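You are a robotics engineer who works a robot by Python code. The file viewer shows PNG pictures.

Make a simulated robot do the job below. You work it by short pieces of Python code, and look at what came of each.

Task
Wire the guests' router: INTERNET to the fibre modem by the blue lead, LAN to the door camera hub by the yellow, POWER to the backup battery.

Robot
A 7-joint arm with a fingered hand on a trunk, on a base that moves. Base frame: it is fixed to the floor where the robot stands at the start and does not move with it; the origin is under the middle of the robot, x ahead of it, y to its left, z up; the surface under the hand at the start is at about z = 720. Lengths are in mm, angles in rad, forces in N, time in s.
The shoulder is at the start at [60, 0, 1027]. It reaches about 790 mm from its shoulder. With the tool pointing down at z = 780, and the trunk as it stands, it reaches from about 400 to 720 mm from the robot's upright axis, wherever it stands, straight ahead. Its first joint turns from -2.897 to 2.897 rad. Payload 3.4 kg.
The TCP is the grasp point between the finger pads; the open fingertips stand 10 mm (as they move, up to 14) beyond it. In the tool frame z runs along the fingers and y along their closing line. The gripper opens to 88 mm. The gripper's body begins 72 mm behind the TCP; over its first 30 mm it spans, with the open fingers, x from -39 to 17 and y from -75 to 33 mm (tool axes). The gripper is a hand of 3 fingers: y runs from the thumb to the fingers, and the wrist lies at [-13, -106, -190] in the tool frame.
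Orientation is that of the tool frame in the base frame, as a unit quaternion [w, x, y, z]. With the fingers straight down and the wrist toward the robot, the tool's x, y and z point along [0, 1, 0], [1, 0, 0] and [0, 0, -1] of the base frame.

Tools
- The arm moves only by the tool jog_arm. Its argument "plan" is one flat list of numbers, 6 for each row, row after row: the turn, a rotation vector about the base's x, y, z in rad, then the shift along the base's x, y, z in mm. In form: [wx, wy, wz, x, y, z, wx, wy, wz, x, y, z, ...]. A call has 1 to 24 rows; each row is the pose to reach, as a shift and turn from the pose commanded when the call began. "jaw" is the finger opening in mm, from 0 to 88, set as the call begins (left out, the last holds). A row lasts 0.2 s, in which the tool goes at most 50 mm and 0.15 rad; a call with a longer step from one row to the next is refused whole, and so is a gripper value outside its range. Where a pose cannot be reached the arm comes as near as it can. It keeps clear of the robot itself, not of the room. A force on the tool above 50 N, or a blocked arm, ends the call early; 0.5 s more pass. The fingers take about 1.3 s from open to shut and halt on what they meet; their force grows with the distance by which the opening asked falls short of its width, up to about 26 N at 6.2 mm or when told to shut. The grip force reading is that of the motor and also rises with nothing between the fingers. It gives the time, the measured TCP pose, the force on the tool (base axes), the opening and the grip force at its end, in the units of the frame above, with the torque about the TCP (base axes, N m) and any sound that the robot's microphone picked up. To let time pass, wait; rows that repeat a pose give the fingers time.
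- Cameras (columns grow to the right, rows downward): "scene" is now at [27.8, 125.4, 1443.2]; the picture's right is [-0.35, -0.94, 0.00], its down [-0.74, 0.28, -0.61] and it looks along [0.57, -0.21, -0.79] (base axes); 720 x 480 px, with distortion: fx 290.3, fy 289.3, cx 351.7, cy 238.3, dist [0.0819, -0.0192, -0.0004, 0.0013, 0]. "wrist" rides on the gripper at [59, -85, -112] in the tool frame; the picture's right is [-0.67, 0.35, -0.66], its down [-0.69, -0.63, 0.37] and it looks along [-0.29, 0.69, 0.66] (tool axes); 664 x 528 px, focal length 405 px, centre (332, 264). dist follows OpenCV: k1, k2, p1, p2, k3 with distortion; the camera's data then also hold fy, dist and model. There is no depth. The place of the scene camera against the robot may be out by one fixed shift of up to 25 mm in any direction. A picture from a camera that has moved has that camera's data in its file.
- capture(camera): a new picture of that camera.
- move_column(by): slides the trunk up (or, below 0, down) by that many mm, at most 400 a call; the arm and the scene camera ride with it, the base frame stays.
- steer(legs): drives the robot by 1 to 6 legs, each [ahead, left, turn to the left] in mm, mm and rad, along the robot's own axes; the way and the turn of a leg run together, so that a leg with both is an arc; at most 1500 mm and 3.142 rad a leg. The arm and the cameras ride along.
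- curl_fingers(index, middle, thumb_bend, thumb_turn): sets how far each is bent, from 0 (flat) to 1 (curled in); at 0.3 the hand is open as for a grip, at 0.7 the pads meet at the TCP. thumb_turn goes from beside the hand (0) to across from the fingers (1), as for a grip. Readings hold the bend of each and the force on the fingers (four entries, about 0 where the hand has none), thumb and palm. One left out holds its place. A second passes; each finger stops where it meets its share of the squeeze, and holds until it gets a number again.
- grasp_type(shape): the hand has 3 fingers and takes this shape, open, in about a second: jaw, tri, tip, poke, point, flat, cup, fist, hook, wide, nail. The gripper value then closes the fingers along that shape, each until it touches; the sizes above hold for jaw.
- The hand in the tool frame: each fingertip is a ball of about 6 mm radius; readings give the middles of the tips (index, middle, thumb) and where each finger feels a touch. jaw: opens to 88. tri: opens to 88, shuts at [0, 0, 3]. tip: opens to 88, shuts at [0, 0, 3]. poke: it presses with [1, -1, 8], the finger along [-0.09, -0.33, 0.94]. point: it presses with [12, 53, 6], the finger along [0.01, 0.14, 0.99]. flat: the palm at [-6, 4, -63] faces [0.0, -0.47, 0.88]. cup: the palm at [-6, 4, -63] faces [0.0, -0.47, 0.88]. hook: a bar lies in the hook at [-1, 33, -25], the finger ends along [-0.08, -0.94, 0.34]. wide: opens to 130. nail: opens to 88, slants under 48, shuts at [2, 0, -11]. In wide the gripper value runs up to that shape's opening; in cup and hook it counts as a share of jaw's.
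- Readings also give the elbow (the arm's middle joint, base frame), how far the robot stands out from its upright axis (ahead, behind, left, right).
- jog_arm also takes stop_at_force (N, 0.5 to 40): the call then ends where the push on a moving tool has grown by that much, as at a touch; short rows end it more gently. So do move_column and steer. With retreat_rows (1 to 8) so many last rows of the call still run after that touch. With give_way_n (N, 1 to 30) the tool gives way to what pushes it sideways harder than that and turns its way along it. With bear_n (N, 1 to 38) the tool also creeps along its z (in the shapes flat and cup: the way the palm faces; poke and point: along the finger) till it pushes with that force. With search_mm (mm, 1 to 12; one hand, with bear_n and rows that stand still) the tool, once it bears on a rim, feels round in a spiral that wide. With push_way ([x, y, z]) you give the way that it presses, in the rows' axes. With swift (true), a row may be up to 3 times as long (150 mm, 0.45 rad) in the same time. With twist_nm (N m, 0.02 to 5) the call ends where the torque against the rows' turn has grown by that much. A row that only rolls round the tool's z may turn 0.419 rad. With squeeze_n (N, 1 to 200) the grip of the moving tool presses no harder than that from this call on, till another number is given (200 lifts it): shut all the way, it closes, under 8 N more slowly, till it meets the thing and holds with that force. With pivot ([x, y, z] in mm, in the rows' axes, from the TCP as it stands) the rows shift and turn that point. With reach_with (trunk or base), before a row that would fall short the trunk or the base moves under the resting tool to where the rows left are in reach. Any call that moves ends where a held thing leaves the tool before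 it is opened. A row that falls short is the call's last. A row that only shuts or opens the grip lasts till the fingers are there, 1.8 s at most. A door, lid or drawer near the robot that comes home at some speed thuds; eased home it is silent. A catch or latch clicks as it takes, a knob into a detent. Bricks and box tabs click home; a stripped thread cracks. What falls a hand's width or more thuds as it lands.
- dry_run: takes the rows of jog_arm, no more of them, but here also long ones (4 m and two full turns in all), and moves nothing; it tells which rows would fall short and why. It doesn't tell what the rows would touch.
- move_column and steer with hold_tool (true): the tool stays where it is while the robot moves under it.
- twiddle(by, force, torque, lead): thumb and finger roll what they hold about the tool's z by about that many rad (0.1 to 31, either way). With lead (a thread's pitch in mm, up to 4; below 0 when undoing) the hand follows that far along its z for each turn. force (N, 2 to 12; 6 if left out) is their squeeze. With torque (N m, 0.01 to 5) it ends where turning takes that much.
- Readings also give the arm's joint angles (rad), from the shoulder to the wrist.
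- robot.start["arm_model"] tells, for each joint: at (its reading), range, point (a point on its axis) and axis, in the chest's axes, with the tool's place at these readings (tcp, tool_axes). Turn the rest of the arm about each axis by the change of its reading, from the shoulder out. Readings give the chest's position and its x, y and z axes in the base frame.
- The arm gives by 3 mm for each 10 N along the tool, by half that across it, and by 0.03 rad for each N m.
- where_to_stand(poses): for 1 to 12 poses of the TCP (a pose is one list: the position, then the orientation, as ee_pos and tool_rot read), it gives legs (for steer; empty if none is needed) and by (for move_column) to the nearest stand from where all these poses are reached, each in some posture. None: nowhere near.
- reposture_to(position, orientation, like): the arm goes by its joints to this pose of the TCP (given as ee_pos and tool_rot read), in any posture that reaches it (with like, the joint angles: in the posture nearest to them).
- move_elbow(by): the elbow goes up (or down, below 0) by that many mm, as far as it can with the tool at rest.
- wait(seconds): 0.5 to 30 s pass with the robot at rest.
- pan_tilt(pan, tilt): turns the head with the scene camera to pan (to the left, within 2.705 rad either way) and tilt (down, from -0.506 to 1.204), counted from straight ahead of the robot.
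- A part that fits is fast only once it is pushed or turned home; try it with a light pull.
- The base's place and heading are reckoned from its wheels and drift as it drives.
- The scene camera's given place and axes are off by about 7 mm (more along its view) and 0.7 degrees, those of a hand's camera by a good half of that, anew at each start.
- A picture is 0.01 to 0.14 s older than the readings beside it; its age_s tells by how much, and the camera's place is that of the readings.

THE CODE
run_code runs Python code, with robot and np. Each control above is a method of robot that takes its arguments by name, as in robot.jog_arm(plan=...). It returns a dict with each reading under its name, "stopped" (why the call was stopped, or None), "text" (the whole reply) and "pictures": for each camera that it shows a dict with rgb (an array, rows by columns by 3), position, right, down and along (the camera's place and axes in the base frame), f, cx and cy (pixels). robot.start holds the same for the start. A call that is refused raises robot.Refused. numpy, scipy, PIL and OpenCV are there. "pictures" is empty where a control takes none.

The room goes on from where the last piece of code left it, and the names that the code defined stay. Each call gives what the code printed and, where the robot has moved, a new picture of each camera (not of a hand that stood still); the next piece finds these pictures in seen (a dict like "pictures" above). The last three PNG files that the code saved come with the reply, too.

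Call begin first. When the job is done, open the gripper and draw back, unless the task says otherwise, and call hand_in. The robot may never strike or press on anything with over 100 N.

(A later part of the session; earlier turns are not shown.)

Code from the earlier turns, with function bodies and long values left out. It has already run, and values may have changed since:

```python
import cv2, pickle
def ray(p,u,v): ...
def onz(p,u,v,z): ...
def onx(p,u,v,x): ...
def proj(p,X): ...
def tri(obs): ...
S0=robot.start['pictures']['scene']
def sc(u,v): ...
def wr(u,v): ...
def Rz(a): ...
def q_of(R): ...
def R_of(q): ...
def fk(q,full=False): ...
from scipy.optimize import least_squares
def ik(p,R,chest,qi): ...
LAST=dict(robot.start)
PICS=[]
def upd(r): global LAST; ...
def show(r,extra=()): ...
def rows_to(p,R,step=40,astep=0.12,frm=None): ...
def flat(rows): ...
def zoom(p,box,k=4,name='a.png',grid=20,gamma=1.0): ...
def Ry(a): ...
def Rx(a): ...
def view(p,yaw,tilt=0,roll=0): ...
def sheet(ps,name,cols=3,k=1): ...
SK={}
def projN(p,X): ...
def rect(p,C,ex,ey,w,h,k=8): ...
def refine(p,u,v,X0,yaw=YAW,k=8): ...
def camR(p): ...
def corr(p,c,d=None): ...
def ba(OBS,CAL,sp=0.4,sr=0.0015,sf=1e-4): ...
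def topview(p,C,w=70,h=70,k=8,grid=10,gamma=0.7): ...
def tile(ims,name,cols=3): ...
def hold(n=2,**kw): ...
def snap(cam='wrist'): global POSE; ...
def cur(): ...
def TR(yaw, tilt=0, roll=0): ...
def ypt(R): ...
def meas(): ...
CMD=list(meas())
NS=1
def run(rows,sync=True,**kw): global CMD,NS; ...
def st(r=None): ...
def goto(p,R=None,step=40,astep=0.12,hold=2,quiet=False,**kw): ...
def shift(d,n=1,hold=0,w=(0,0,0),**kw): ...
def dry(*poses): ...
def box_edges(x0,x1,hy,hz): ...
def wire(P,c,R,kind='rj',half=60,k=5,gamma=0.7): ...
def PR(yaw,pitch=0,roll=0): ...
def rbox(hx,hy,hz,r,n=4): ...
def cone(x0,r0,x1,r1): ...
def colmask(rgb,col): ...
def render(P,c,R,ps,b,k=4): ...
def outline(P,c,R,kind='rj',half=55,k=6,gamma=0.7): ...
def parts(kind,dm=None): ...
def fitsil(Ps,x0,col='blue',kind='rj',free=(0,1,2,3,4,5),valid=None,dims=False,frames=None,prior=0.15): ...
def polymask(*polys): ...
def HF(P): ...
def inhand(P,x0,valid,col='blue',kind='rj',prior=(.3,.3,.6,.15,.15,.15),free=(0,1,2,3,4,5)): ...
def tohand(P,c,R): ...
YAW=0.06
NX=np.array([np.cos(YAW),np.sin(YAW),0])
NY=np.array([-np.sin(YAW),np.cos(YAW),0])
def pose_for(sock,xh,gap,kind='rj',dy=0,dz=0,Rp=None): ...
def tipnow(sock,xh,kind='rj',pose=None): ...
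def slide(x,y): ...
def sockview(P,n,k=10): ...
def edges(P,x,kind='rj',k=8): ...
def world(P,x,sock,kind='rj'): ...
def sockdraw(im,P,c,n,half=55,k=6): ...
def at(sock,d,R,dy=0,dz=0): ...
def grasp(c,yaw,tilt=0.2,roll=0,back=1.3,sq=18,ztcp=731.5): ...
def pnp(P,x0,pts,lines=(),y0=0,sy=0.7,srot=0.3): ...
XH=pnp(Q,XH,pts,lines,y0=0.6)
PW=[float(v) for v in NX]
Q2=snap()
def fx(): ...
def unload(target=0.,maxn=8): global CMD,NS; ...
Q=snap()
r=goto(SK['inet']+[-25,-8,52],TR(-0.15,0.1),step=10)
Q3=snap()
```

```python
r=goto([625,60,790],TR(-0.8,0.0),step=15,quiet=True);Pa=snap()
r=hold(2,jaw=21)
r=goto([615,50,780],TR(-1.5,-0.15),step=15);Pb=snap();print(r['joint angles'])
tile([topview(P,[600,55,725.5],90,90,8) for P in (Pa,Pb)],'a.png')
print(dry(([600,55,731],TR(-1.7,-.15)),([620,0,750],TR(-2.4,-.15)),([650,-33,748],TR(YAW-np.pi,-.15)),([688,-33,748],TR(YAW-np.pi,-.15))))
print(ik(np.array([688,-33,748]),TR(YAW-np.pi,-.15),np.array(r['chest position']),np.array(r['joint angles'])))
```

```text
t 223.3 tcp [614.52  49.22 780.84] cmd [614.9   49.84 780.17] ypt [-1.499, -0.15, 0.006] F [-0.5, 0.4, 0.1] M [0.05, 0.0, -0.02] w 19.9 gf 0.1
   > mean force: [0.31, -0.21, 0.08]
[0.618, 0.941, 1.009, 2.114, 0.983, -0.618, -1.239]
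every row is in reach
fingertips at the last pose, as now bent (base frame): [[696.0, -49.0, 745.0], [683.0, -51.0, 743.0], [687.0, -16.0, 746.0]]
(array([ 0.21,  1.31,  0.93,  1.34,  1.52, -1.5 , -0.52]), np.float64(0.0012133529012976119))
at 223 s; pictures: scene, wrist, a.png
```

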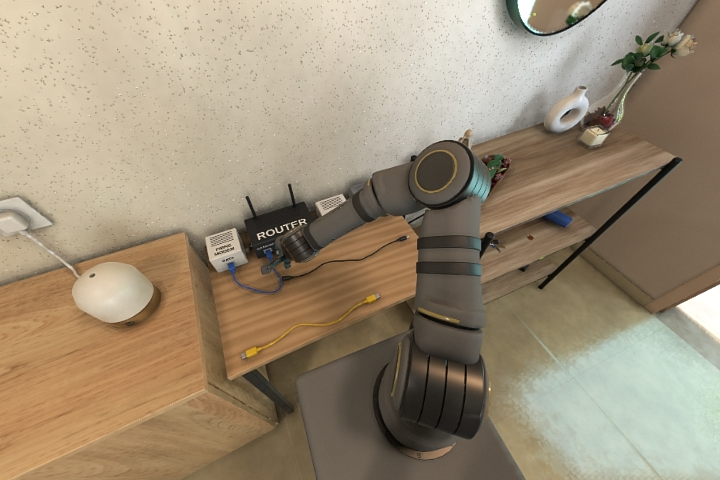

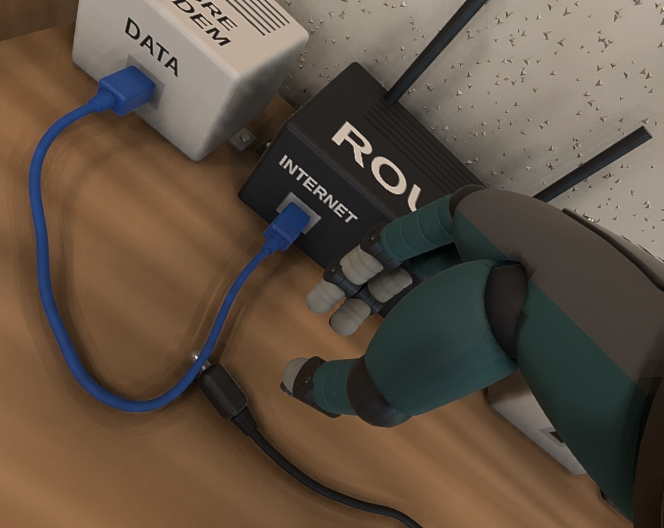

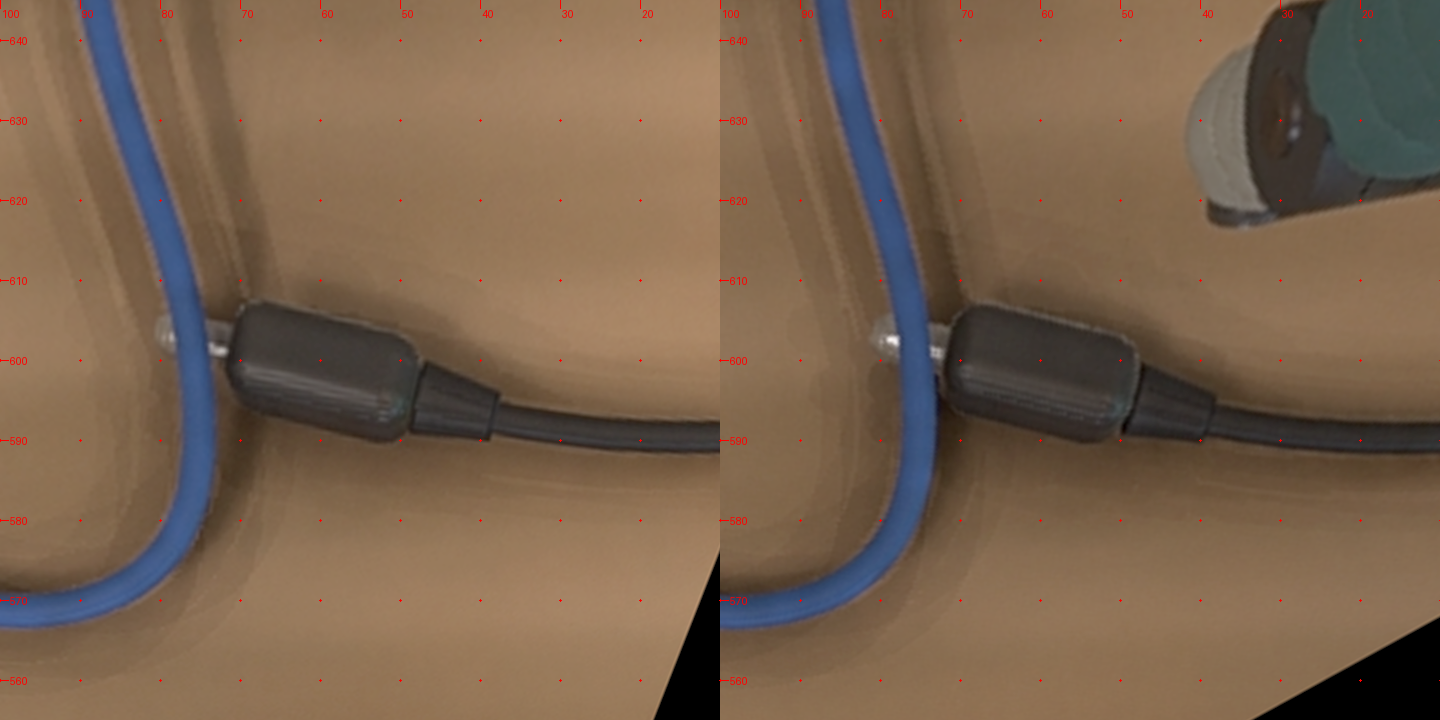

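```python
def grasp(c,hd,side='A',tilt=0.15,roll=0,back=1.3,sq=18,ztcp=730.5):
    R=TR(hd,tilt,roll) if side=='A' else TR(hd-np.pi,-tilt,roll)
    c=np.array(c,float)-back*np.array([np.cos(hd),np.sin(hd),0])
    p=c-R@np.array([0,0,3.]);p[2]=ztcp
    goto(p+[0,0,18],R,step=12,quiet=True)
    r=goto(p,R,step=2,stop_at_force=2.5)
    if r['stopped']: shift([0,0,.4],hold=1)
    Pg=snap()
    r=hold(3,jaw=0,squeeze_n=sq);st();print(r['fingertips'],r['finger forces'])
    return Pg
hd=1.35
Pg=grasp([598.6,59.7,725.5],hd,'B',0.15,back=2.5)
P2=snap()
r=shift([-18*np.cos(hd),-18*np.sin(hd),2],n=5)
r=shift([0,0,16],n=4,hold=2);print(r['fingertips'],r['finger forces'])
P3=snap()
tile([zoom(P,(245,270,365,390),5,None,10,.6) for P in (Pg,P2,P3)],'a.png')
```

```text
t 227.4 tcp [597.75  58.75 732.19] cmd [597.95  56.82 730.5 ] ypt [-1.79, -0.15, 0.005] F [0.0, 0.2, 2.8] M [-0.02, -0.05, 0.01] w 19.9 gf 0.1
   > mean force: [0.29, -0.61, 1.75]
   > touch: [-, [-11.2, 15.2, 10.0], -]
t 228.8 tcp [597.33  58.44 730.83] cmd [597.95  56.82 730.5 ] ypt [-1.79, -0.151, 0.003] F [-0.3, 0.3, -0.2] M [0.01, 0.0, -0.03] w 6.1 gf 17.8
   > mean force: [0.61, -0.2, 1.97]
   > touch: [[7.6, 3.9, 3.2], [-8.1, 6.0, 3.4], [-0.9, -7.8, 2.4]]
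[[8.9, 6.5, 2.8], [-7.1, 8.6, 2.6], [0.0, -10.6, 2.1]] [8.8, 8.4, 0.0, 0.1, 16.6, 0.0]
t 230.2 tcp [593.86  39.01 732.5 ] cmd [594.01  39.26 732.5 ] ypt [-1.79, -0.151, 0.002] F [-0.3, 0.4, -1.0] M [-0.02, 0.0, 0.0] w 6.2 gf 18.1
   > touch: [[8.5, 3.5, 2.5], [-7.9, 4.8, 3.0], [0.2, -6.7, 2.5]]
t 231.5 tcp [594.66  38.21 748.79] cmd [594.12  39.08 748.55] ypt [-1.789, -0.152, 0.002] F [0.1, 0.1, 0.4] M [-0.02, -0.01, 0.0] w 6.2 gf 18.4
   > mean force: [-0.13, 0.24, -0.31]
   > touch: [[7.8, 4.7, 3.5], [-8.2, 4.7, 3.2], [-0.2, -6.9, 1.6]]
[[7.8, 6.9, 3.8], [-7.1, 8.6, 2.6], [0.0, -10.6, 2.1]] [10.2, 7.0, 0.0, 0.0, 17.3, 0.0]
at 232 s; pictures: scene, wrist, a.png
```

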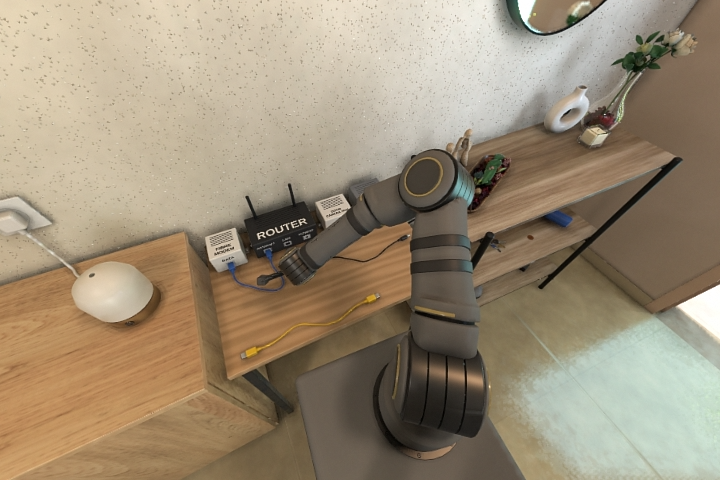

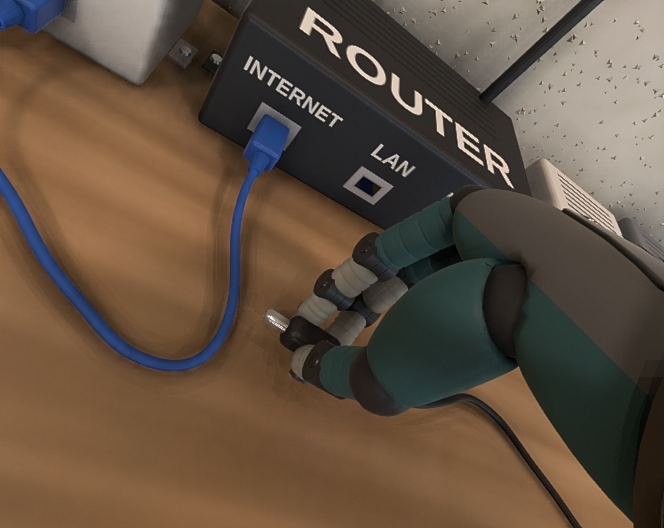

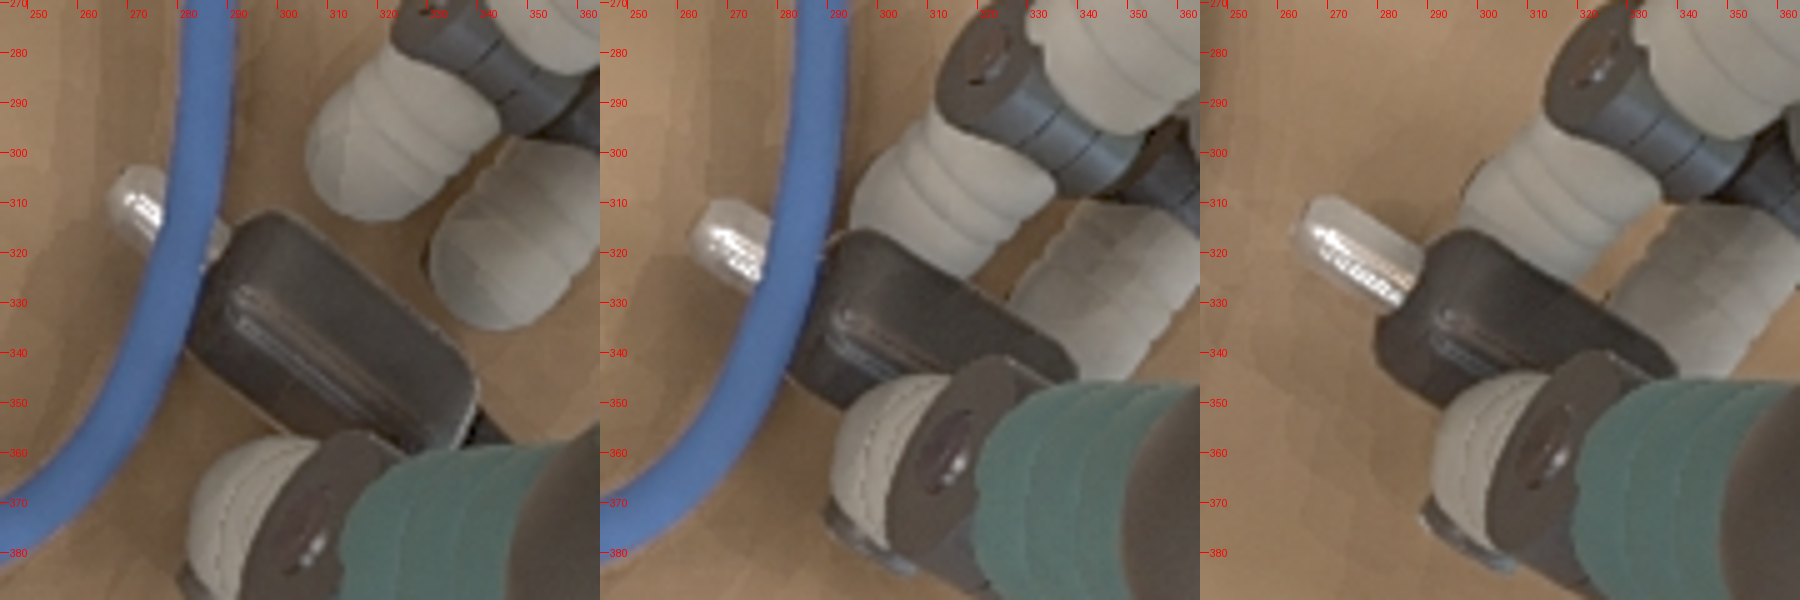

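```python
XH=np.array([-1.5,-1,-5,np.pi-0.12,-0.15,0])
p,R=pose_for('pow',XH,25,'dc');print(p,ypt(R))
r=goto([610,0,752],TR(-2.3,-0.15),step=8,astep=.07)
r=goto(p,R,step=8,astep=.07);r=upd(robot.wait(seconds=1));print(r['fingertips'],r['finger forces'],r['joint angles'])
Q=snap();zoom(Q,(250,290,350,370),10,'a.png',10,.6)
```

```text
[654.47 -35.74 749.15] [-2.96, -0.149, 0.018]
t 233.7 tcp [609.4   -1.15 752.61] cmd [609.9   -0.19 752.1 ] ypt [-2.299, -0.149, 0.001] F [-0.2, -0.7, 0.3] M [-0.01, -0.02, 0.03] w 6.1 gf 18.0
   > mean force: [0.29, 0.07, -0.03]
   > touch: [[7.9, 4.2, 3.0], [-7.8, 5.5, 2.3], [1.0, -6.9, 1.9]]
t 236.2 tcp [654.04 -35.54 749.29] cmd [654.4  -35.7  749.17] ypt [-2.958, -0.15, 0.018] F [0.1, 0.0, 0.6] M [0.02, -0.02, 0.01] w 6.1 gf 17.7
   > mean force: [-0.11, 0.04, -0.3]
   > touch: [[7.8, 4.4, 3.6], [-7.6, 4.6, 3.5], [1.1, -7.3, 2.1]]
[[5.3, 8.3, 4.1], [-5.4, 8.3, 3.4], [0.5, -10.8, 2.4]] [10.3, 7.0, 0.1, 0.0, 17.0, 0.0] [0.33, 1.243, 0.976, 1.602, 1.438, -1.485, -0.469]
at 237 s; pictures: scene, wrist, a.png
```

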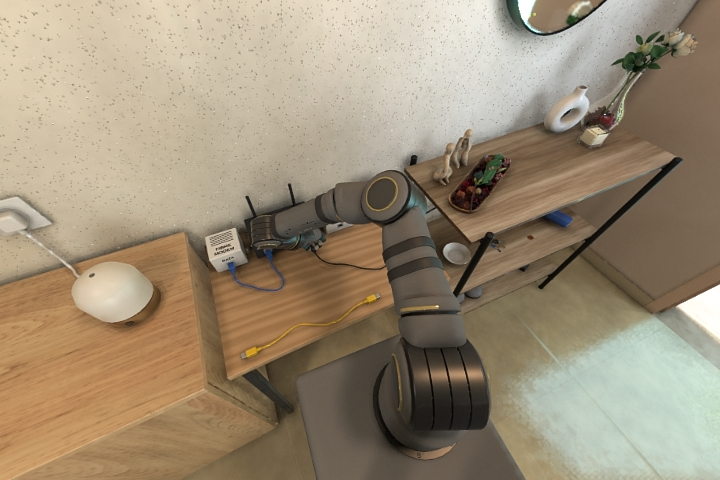

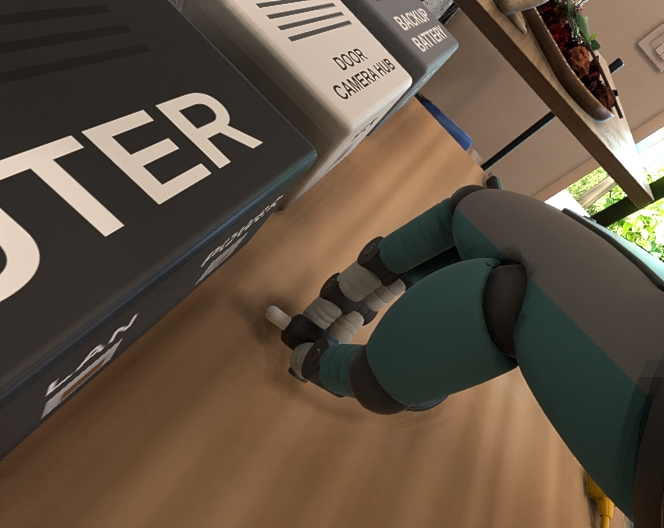

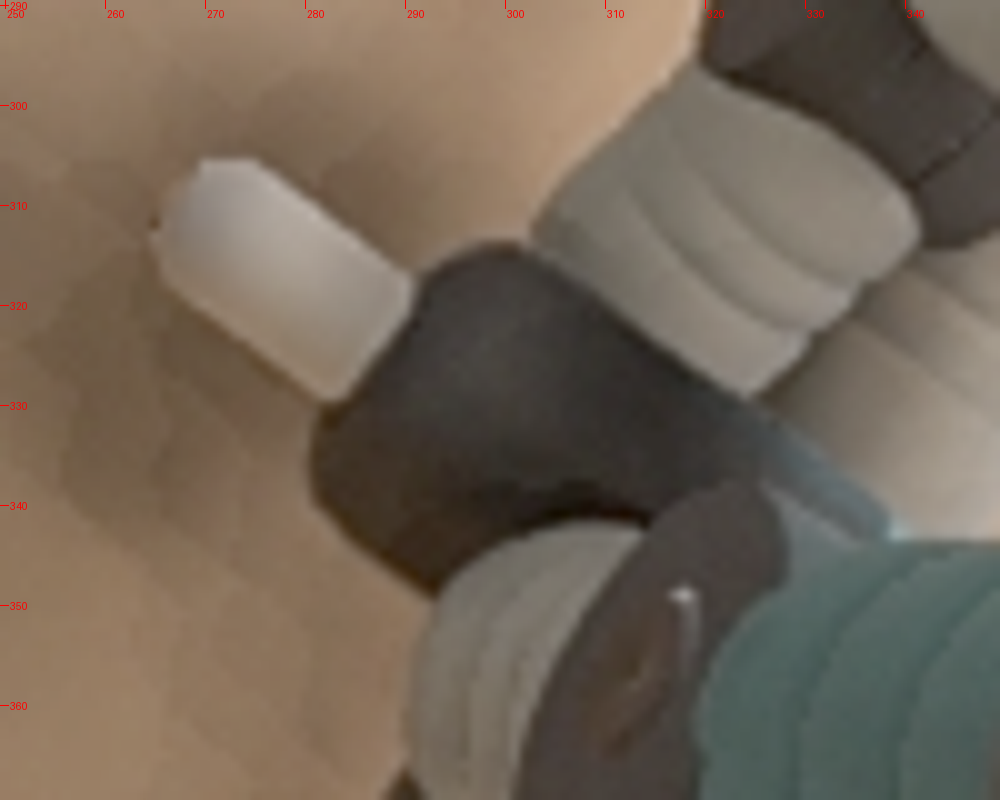

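```python
def silfit(P,x0,groups,kind,y0=0,sy=.7,sig=(.3,.06,.3)):
    t,R=HF(P);x0=np.array(x0,float);ps,mt=parts(kind);G={'body':ps[0],'cone':ps[1],'pin':mt}
    def f(x):
        c=t+R@x[:3];Rp=R@PR(*x[3:]);r=[]
        for g,pts in groups.items():
            uv=projN(P,c+G[g]@Rp.T);h=uv[cv2.convexHull(uv.astype(np.float32),returnPoints=False)[:,0]]
            e=np.roll(h,-1,0)-h;n=np.c_[e[:,1],-e[:,0]];n/=np.linalg.norm(n,axis=1)[:,None]+1e-9
            if ((h.mean(0)-h)*n).sum()>0: n=-n
            r+=[(((np.array(q)-h)*n).sum(1)).max()/.5 for q in pts]
        return np.r_[r,(x[1]-y0)/sy,(x[3:]-x0[3:])/np.array(sig)]
    s=least_squares(f,x0,x_scale=[1,1,1,.05,.05,.05],loss='soft_l1');print('sil',s.x[:3],np.round(s.x[3:],3).tolist(),'res',s.fun.round(1));return s.x
def showhand(P,x,kind,half=55,k=7):
    t,R=HF(P);return outline(P,t+R@x[:3],R@PR(*x[3:]),kind,half,k,.6)
gr={'pin':[(275,305.5),(283,311.5),(290.5,317),(267,318.5),(274,324),(281,329),(264.5,313),(269.5,305.7),(266.5,309)],
'body':[(299.5,313.5),(293,316),(305,315.5),(315,323),(325,329.7),(333,335.5),(338.5,341),(280.5,335),(282,331),(282,341),(287,345.5),(292.5,349.5)]}
XH=silfit(Q,XH,gr,'dc',y0=-1.2)
i1=showhand(Q,XH,'dc')
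Xp=XH.copy();Xp[5]=0
p,R=pose_for('pow',Xp,5,'dc');print(p,ypt(R))
r=goto(p,R,step=5,astep=.05);print(tipnow('pow',Xp,'dc'),r['joint angles'])
Q=snap();tile([i1,showhand(Q,XH,'dc')],'a.png')
```

```text
sil [-1.74 -2.08 -3.04] [3.135, -0.197, -0.118] res [ 1.3  0.3  0.3 -0.   0.7  0.6  1.3  1.3 -0.2 -0.1  0.4 -0.3 -0.4  0.7  0.9 -1.4 -1.2 -1.1 -0.6  0.4  0.5 -1.3  0.4 -0.8 -0.4]
[674.3  -35.46 747.05] [-3.074, -0.197, 0.001]
t 238.7 tcp [674.01 -36.17 747.17] cmd [674.25 -35.58 747.07] ypt [-3.074, -0.196, 0.003] F [1.0, 0.0, -0.4] M [0.01, 0.02, -0.03] w 6.2 gf 17.8
   > mean force: [0.13, -0.31, -0.6]
   > touch: [[4.2, 4.8, 3.6], [-8.2, 5.3, 3.2], [-0.5, -7.7, 1.8]]
[-5.34 -0.68  0.07] [0.284, 1.286, 0.967, 1.475, 1.459, -1.499, -0.419]
at 239 s; pictures: scene, wrist, a.png
```

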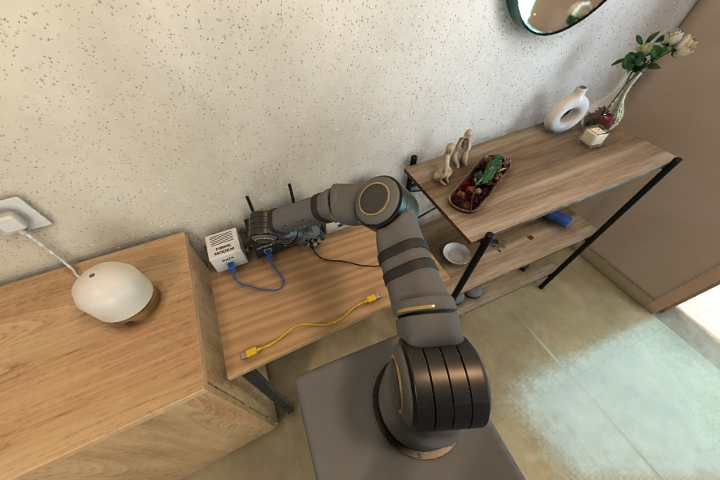

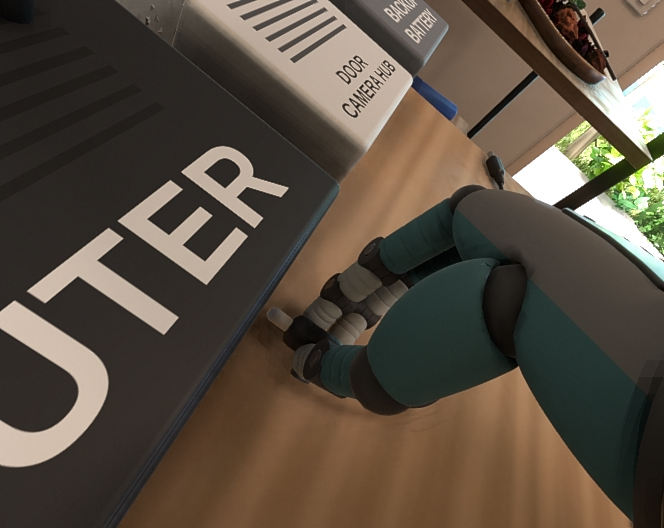

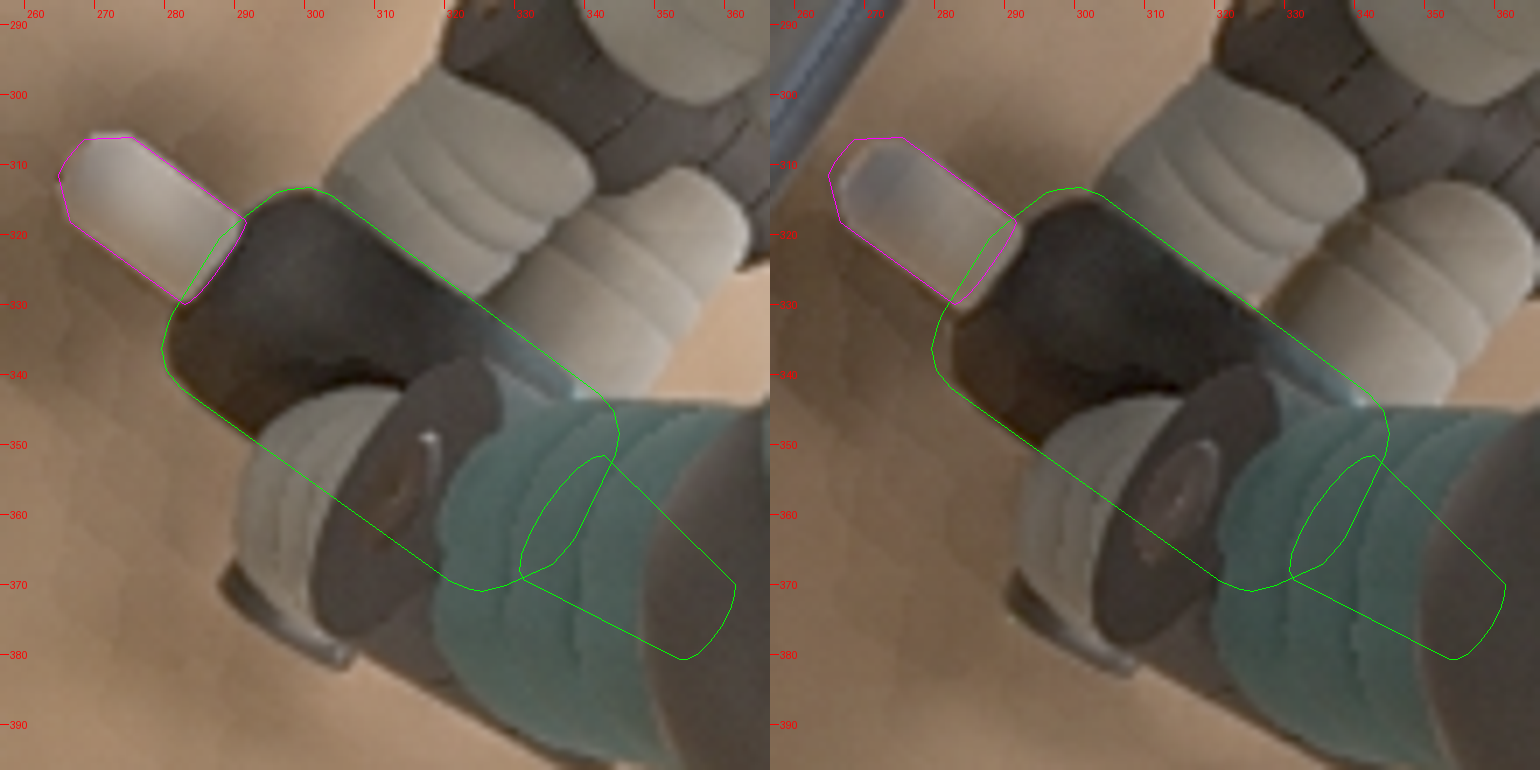

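```python
Xp=slide(Xp,-1.2);Xp[0]+=.4;print(Xp)
p,R=pose_for('pow',Xp,4,'dc');r=goto(p,R,step=5,astep=.05,quiet=True)
r=shift(NX*12,n=16,stop_at_force=4)
r=upd(robot.wait(seconds=0.5));st();print(r['fingertips'],tipnow('pow',Xp,'dc'))
Q2=snap();tile([showhand(Q2,XH,'dc')],'a.png')
```

```text
[-0.72 -1.2  -4.18  3.13 -0.2   0.  ]
t 242.1 tcp [681.42 -34.48 747.74] cmd [681.42 -34.48 747.74] ypt [-3.078, -0.196, 0.006] F [-0.3, -3.3, -0.9] M [-0.05, -0.02, -0.09] w 4.9 gf 18.0
   > touch: [[8.9, 4.7, 4.5], [-7.2, 6.1, 3.2], [-1.0, -5.7, 1.7]]
   > stopped in row 11: the force on the tool changed by as much as was asked; the commanded pose now lies on the row's line, as far along as the tool got
t 242.6 tcp [681.42 -34.13 747.69] cmd [681.42 -34.48 747.74] ypt [-3.077, -0.196, 0.006] F [-0.8, -2.8, -1.4] M [-0.02, 0.0, -0.06] w 5.8 gf 18.2
   > mean force: [-0.54, -3.44, -0.37]
   > touch: [[7.9, 4.6, 3.7], [-6.6, 6.0, 2.7], [0.0, -6.5, 2.5]]
[[8.0, 7.9, 3.7], [-6.5, 9.1, 2.9], [-1.0, -9.8, 1.6]] [ 1.41 -0.09 -0.72]
at 243 s; pictures: scene, wrist, a.png
```

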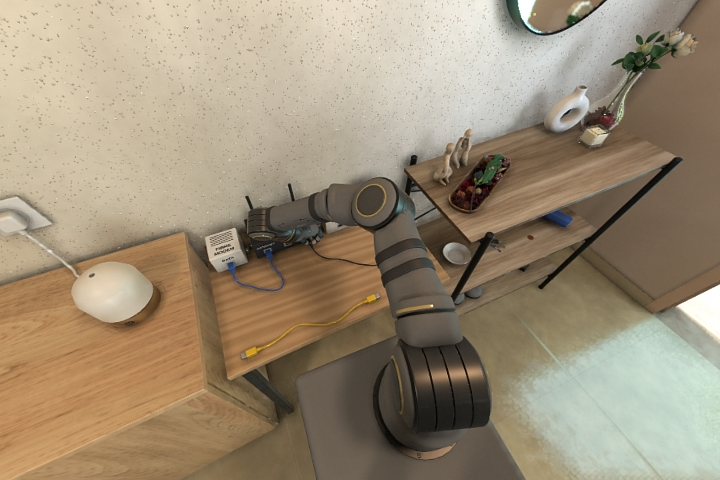

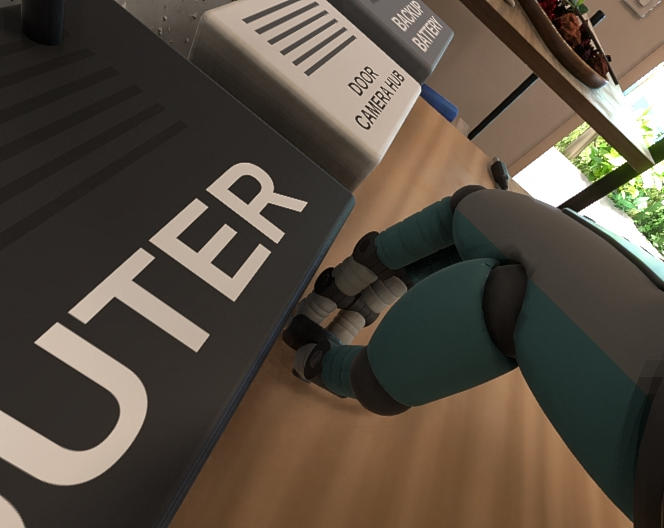

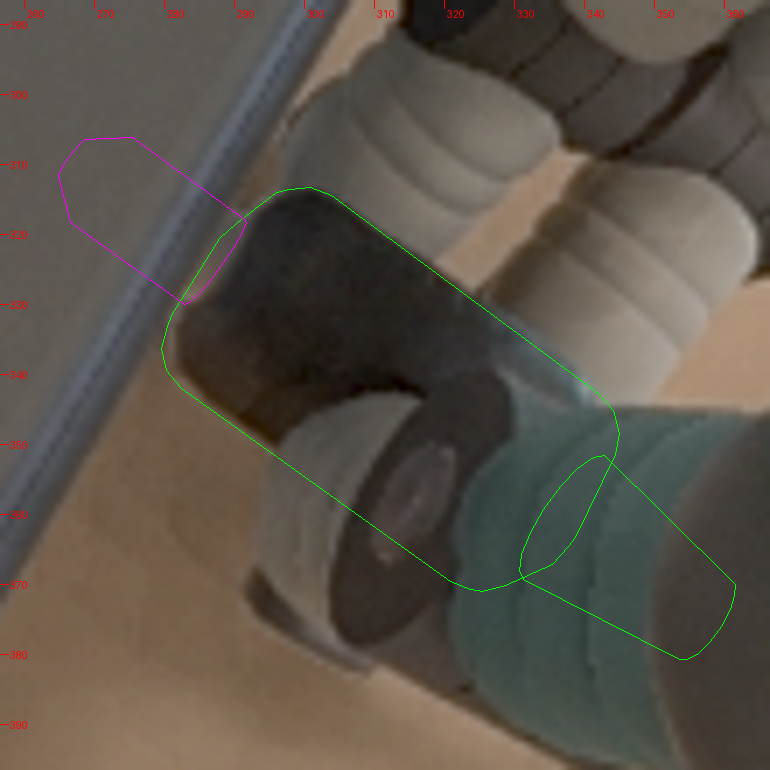

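```python
r=shift(-NY*1.3,hold=2)
r=run([np.zeros(6)]*12,bear_n=12,push_way=PW);st();print(r['fingertips'],r['finger forces'],tipnow('pow',Xp,'dc'))
Q2=snap();tile([showhand(Q2,XH,'dc')],'a.png')
```

```text
t 243.3 tcp [681.07 -33.93 748.08] cmd [681.28 -34.86 747.91] ypt [-3.074, -0.195, 0.001] F [0.3, -0.2, -0.3] M [-0.01, 0.01, 0.01] w 6.1 gf 18.2
   > mean force: [0.56, -1.36, -0.85]
   > touch: [[5.9, 4.9, 2.6], [-6.3, 4.4, 3.1], [0.0, -7.1, 1.5]]
t 245.9 tcp [686.44 -35.57 748.89] cmd [686.44 -35.57 748.89] ypt [-3.076, -0.192, 0.004] F [-10.4, -2.4, 0.3] M [-0.01, 0.04, -0.03] w 6.2 gf 17.8
   > mean force: [-7.27, -2.08, -0.05]
   > touch: [[7.1, 3.2, 3.6], [-7.4, 5.2, 3.0], [-2.1, -7.1, 1.7]]
[[7.4, 6.6, 3.8], [-6.5, 9.1, 2.9], [-2.0, -10.2, 2.7]] [10.4, 8.3, 0.1, 0.1, 16.9, 0.0] [ 6.32 -1.79  0.39]
at 246 s; pictures: scene, wrist, a.png
```

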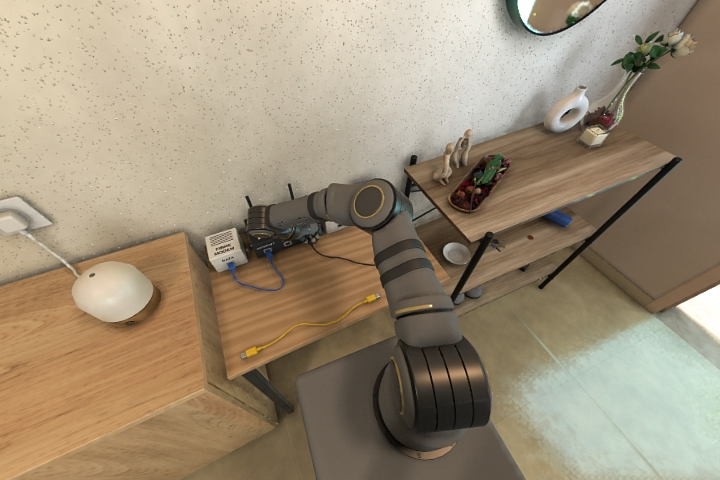

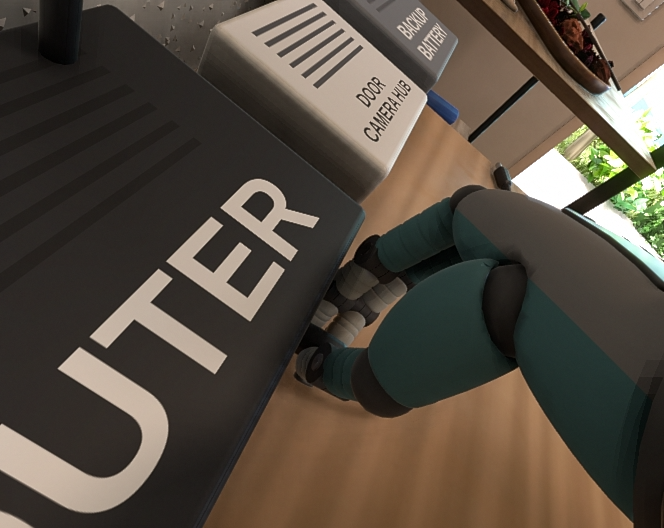

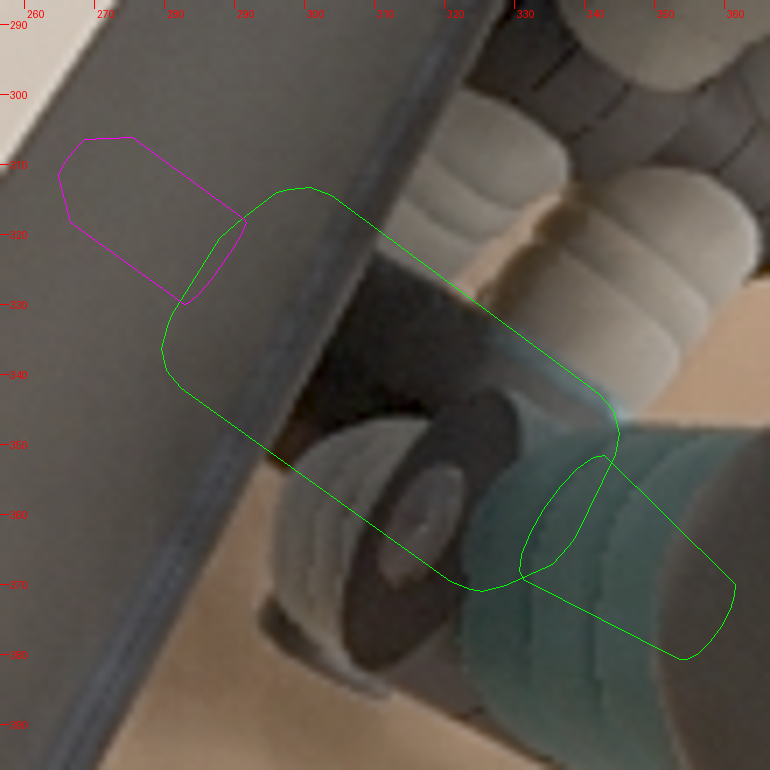

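```python
r=run([np.zeros(6)]*12,bear_n=19,push_way=PW);st();print(r['fingertips'],r['finger forces'],tipnow('pow',Xp,'dc'))
Q2=snap();tile([showhand(Q2,XH,'dc')],'a.png')
```

```text
t 248.5 tcp [691.98 -34.46 749.08] cmd [691.98 -34.46 749.08] ypt [-3.078, -0.189, 0.005] F [-16.3, -3.3, 2.1] M [0.0, 0.07, -0.13] w 5.6 gf 18.7
   > mean force: [-14.24, -3.07, 1.09]
   > touch: [[6.8, 5.9, 5.4], [-6.6, 5.5, 2.5], [-2.8, -7.1, 2.9]]
   > heard: snap
[[6.1, 6.5, 3.8], [-6.5, 9.1, 2.9], [-3.6, -11.5, 1.6]] [18.7, 8.6, 0.0, 0.1, 18.1, 0.0] [11.91 -1.05  0.52]
at 249 s; pictures: scene, wrist, a.png
```

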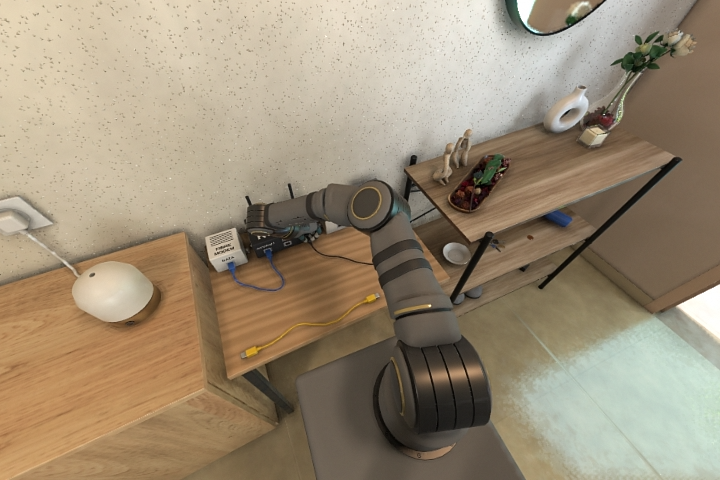

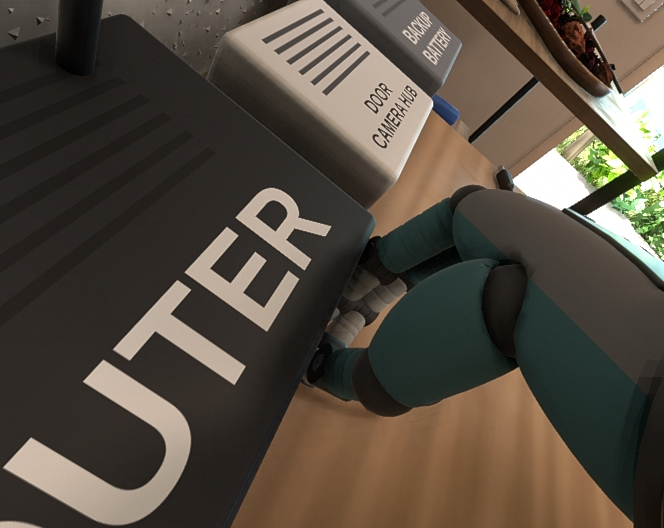

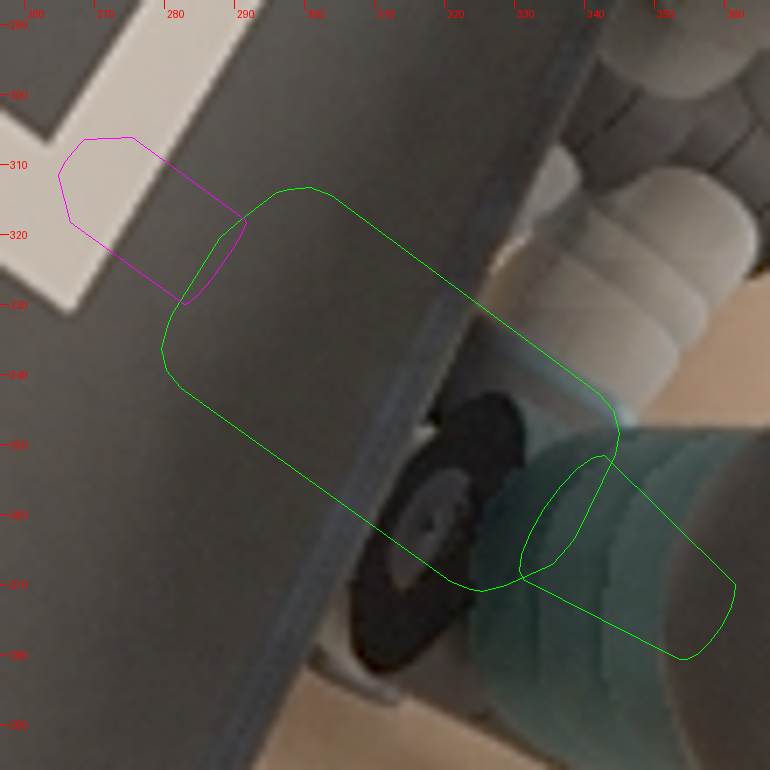

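```python
def finish(sock,pull=2.5,jaw=22):
    unload(pull)
    shift(NX*1.0,hold=1)
    hold(3,jaw=jaw);st()
    shift(-NX*4,n=1)
    shift(-NX*22+[0,0,42],n=5,hold=2)
finish('pow')
r=goto([640,-40,800],TR(-2.0,-0.05),step=15,quiet=True)
r=goto([655,-50,800],TR(-0.9,0.05),step=15,quiet=True)
r=goto(SK['pow']+[-22,-22,50],TR(-0.15,0.1),step=10);Q3=snap()
c=SK['pow']-12*NX
tile([outline(Q3,c,Rz(YAW),'dc',55,7)],'a.png')
```

```text
F [-16.53  -3.47   1.32] tcp [691.97 -34.36 749.09] 
   F [-10.48  -3.06   1.04] tcp [690.52 -34.35 748.23] 
   F [-3.71 -1.15  0.46] tcp [690.04 -33.63 748.87] 
   F [ 0.13 -0.84  0.2 ] tcp [688.55 -33.72 749.7 ] 
   F [ 2.62 -0.82  0.64] tcp [687.59 -32.97 748.63] 
t 253.8 tcp [687.59 -32.97 748.68] cmd [687.28 -32.5  748.31] ypt [-3.074, -0.198, 0.003] F [2.2, -0.5, 0.6] M [-0.04, 0.03, 0.0] w 5.2 gf 17.9
   > touch: [[7.4, 4.5, 4.1], [-5.0, 4.5, 2.2], [1.2, -7.4, 2.1]]
t 255.4 tcp [688.65 -31.5  749.14] cmd [687.28 -32.5  748.31] ypt [-3.075, -0.196, 0.001] F [0.7, 0.2, 0.1] M [-0.02, -0.03, 0.05] w 22.8 gf 0.1
   > mean force: [0.85, -0.6, 0.29]
t 256.0 tcp [685.14 -33.31 748.84] cmd [683.29 -32.74 748.31] ypt [-3.072, -0.197, 0.001] F [1.7, 0.1, -0.4] M [-0.02, -0.01, 0.0] w 22.8 gf 0.0
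t 257.4 tcp [662.45 -35.02 792.3 ] cmd [661.89 -34.54 791.31] ypt [-3.074, -0.195, 0.001] F [0.1, 0.1, -1.0] M [-0.01, -0.02, -0.01] w 22.8 gf 0.1
   > mean force: [-0.06, 0.11, 0.04]
t 263.4 tcp [656.52 -50.88 799.33] cmd [656.52 -50.88 799.33] ypt [-0.856, 0.056, -0.0] F [0.1, 0.3, 0.0] M [-0.03, 0.0, 0.01] w 22.8 gf 0.3
   > out of reach, approached as far as the arm can: row 1 (row 1: joint 7 at its end (1 is at the shoulder); short by 2.0 mm and 0.052 rad)
at 263 s; pictures: scene, wrist, a.png
```

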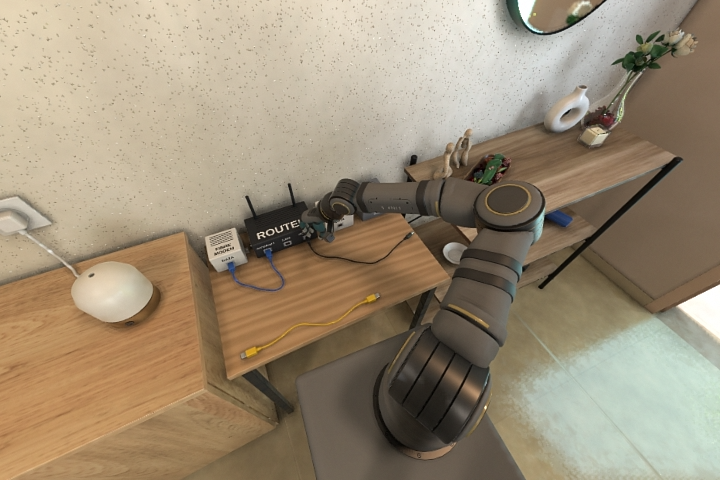

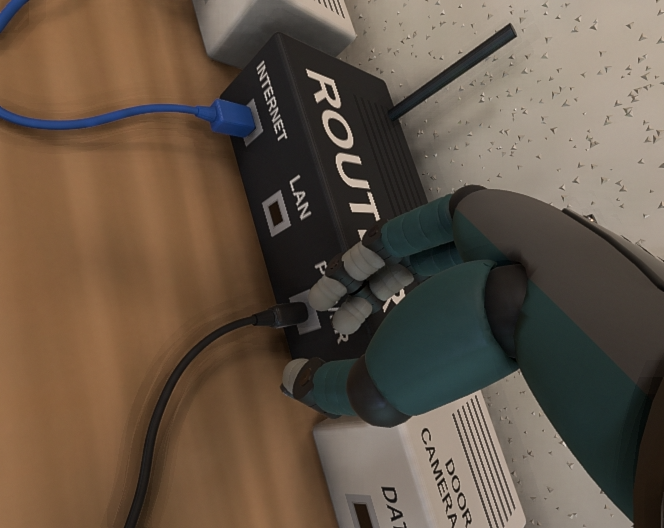

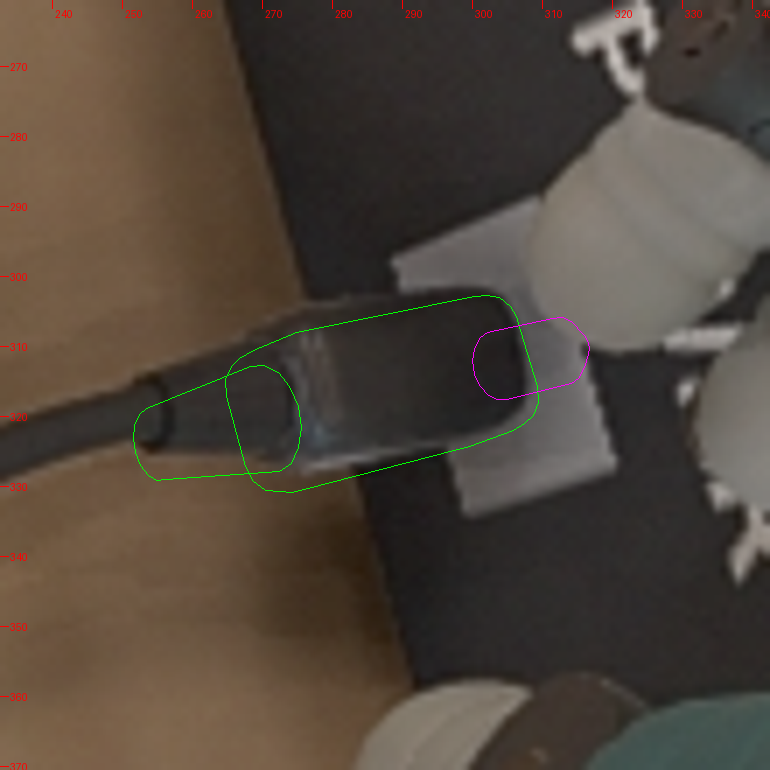

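```python
print(LAST['joint angles'],LAST['elbow'])
r=goto([600,-120,880],TR(-1.1,0.05),step=20);print(r['joint angles'],r['elbow'])
ch=np.array(r['chest position'])
qa=np.array([1.0,0.8,0.6,1.8,0.5,0.6,-2.2])
for p,R in (([600,-120,880],TR(-1.1,.05)),([615,-295,731],TR(-1.3,.15)),([700,-270,748],TR(YAW,.2)),([695,-141,748],TR(YAW,.2))):
    for qi in (qa,np.array([.3,.6,0,1.8,1.,.6,-1.5])):
        print(p,*ik(np.array(p),R,ch,qi))
```

```text
[1.045, 1.269, 1.283, 1.895, 1.635, -0.572, -3.009] [345.0, -303.6, 1092.6]
t 265.2 tcp [ 599.92 -119.57  880.65] cmd [ 599.96 -119.78  880.32] ypt [-1.098, 0.047, -0.0] F [-0.5, 0.4, 0.8] M [-0.02, 0.0, 0.01] w 22.8 gf 0.1
   > mean force: [-0.45, 0.43, 0.22]
[1.47, 1.077, 1.541, 2.176, 1.744, -0.653, -2.85] [248.0, -328.5, 1151.6]
[600, -120, 880] [ 0.8   0.25  0.62  2.18  0.81  0.31 -1.45] 0.0011431679108776654
[600, -120, 880] [ 0.27  0.21  0.06  2.18  1.07  0.4  -1.64] 0.000676164130979899
[615, -295, 731] [ 1.17  0.96  0.67  1.88  0.75 -0.03 -1.93] 0.0008601076324487578
[615, -295, 731] [ 0.38  0.81 -0.22  1.88  1.85  0.51 -2.53] 0.0029672896410053488
[700, -270, 748] [ 0.62  1.47  0.41  0.52  0.23  1.41 -2.29] 0.007151662301671845
[700, -270, 748] [ 0.5   1.45 -0.06  0.52  0.69  1.45 -2.39] 0.0062860501233297575
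[695, -141, 748] [ 0.58  1.18  0.49  1.17  0.25  0.98 -2.21] 0.001318369643188216
[695, -141, 748] [ 0.36  1.11  0.11  1.17  0.67  1.06 -2.4 ] 0.001126445501393841
at 265 s; pictures: scene, wrist
```

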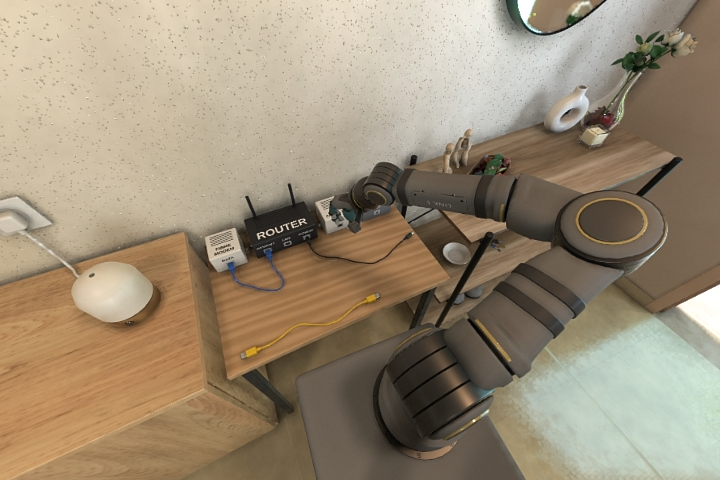

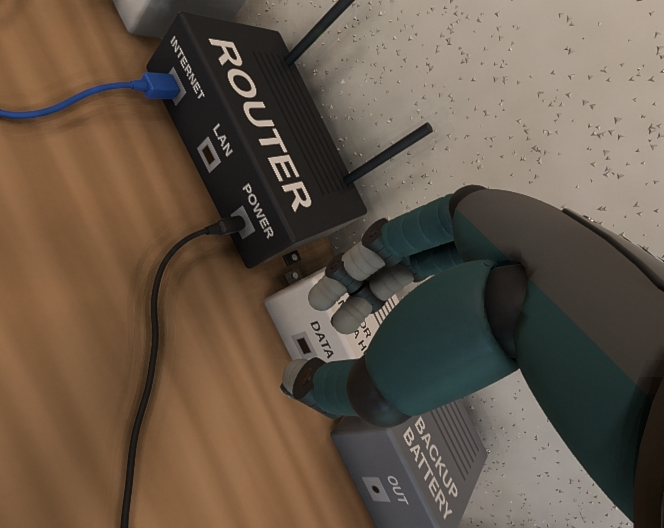

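```python
r=upd(robot.move_elbow(by=120));print(r['joint angles'],r['elbow'],r['stopped']);CMD=list(meas());NS=1
Sx=snap('scene')
S1=[p for p in PICS if p['cam']=='scene']
foot=onz(S0,433,309,0);print('foot',foot)
S2=PICS[0]
for nm,(u,v) in {'post':(490,236),'shelfFL':(484,243),'shelfBL':(406,169),'postB':(413,157),'fig1':(449,146),'fig1foot':(443,181),'fig2':(468,132)}.items():
    print(nm,[onz(Sx,u,v,z) for z in (750,800,850,950)])
zoom(Sx,(370,110,560,330),5,'a.png',20)
```

```text
[1.436, 0.796, 1.417, 2.175, 2.049, -0.422, -3.004] [249.2, -287.6, 1204.1] None
foot [ 475.8  -495.82    0.  ]
post [array([ 518.32, -547.67,  750.  ]), array([ 492.19, -506.4 ,  800.  ]), array([ 466.05, -465.13,  850.  ]), array([ 413.79, -382.59,  950.  ])]
shelfFL [array([ 502.46, -515.89,  750.  ]), array([ 477.48, -476.92,  800.  ]), array([ 452.49, -437.95,  850.  ]), array([ 402.52, -360.  ,  950.  ])]
shelfBL [array([ 882.64, -456.3 ,  750.  ]), array([ 830.18, -421.64,  800.  ]), array([ 777.72, -386.97,  850.  ]), array([ 672.8 , -317.64,  950.  ])]
postB [array([ 935.53, -511.76,  750.  ]), array([ 879.25, -473.09,  800.  ]), array([ 822.97, -434.42,  850.  ]), array([ 710.4 , -357.07,  950.  ])]
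fig1 [array([ 945.67, -671.43,  750.  ]), array([ 888.66, -621.22,  800.  ]), array([ 831.64, -571.01,  850.  ]), array([ 717.61, -470.58,  950.  ])]
fig1foot [array([ 778.76, -546.68,  750.  ]), array([ 733.8 , -505.49,  800.  ]), array([ 688.85, -464.29,  850.  ]), array([ 598.95, -381.9 ,  950.  ])]
fig2 [array([ 998.39, -789.77,  750.  ]), array([ 937.56, -731.  ,  800.  ]), array([ 876.74, -672.24,  850.  ]), array([ 755.09, -554.71,  950.  ])]
at 266 s; pictures: scene, wrist, a.png
```

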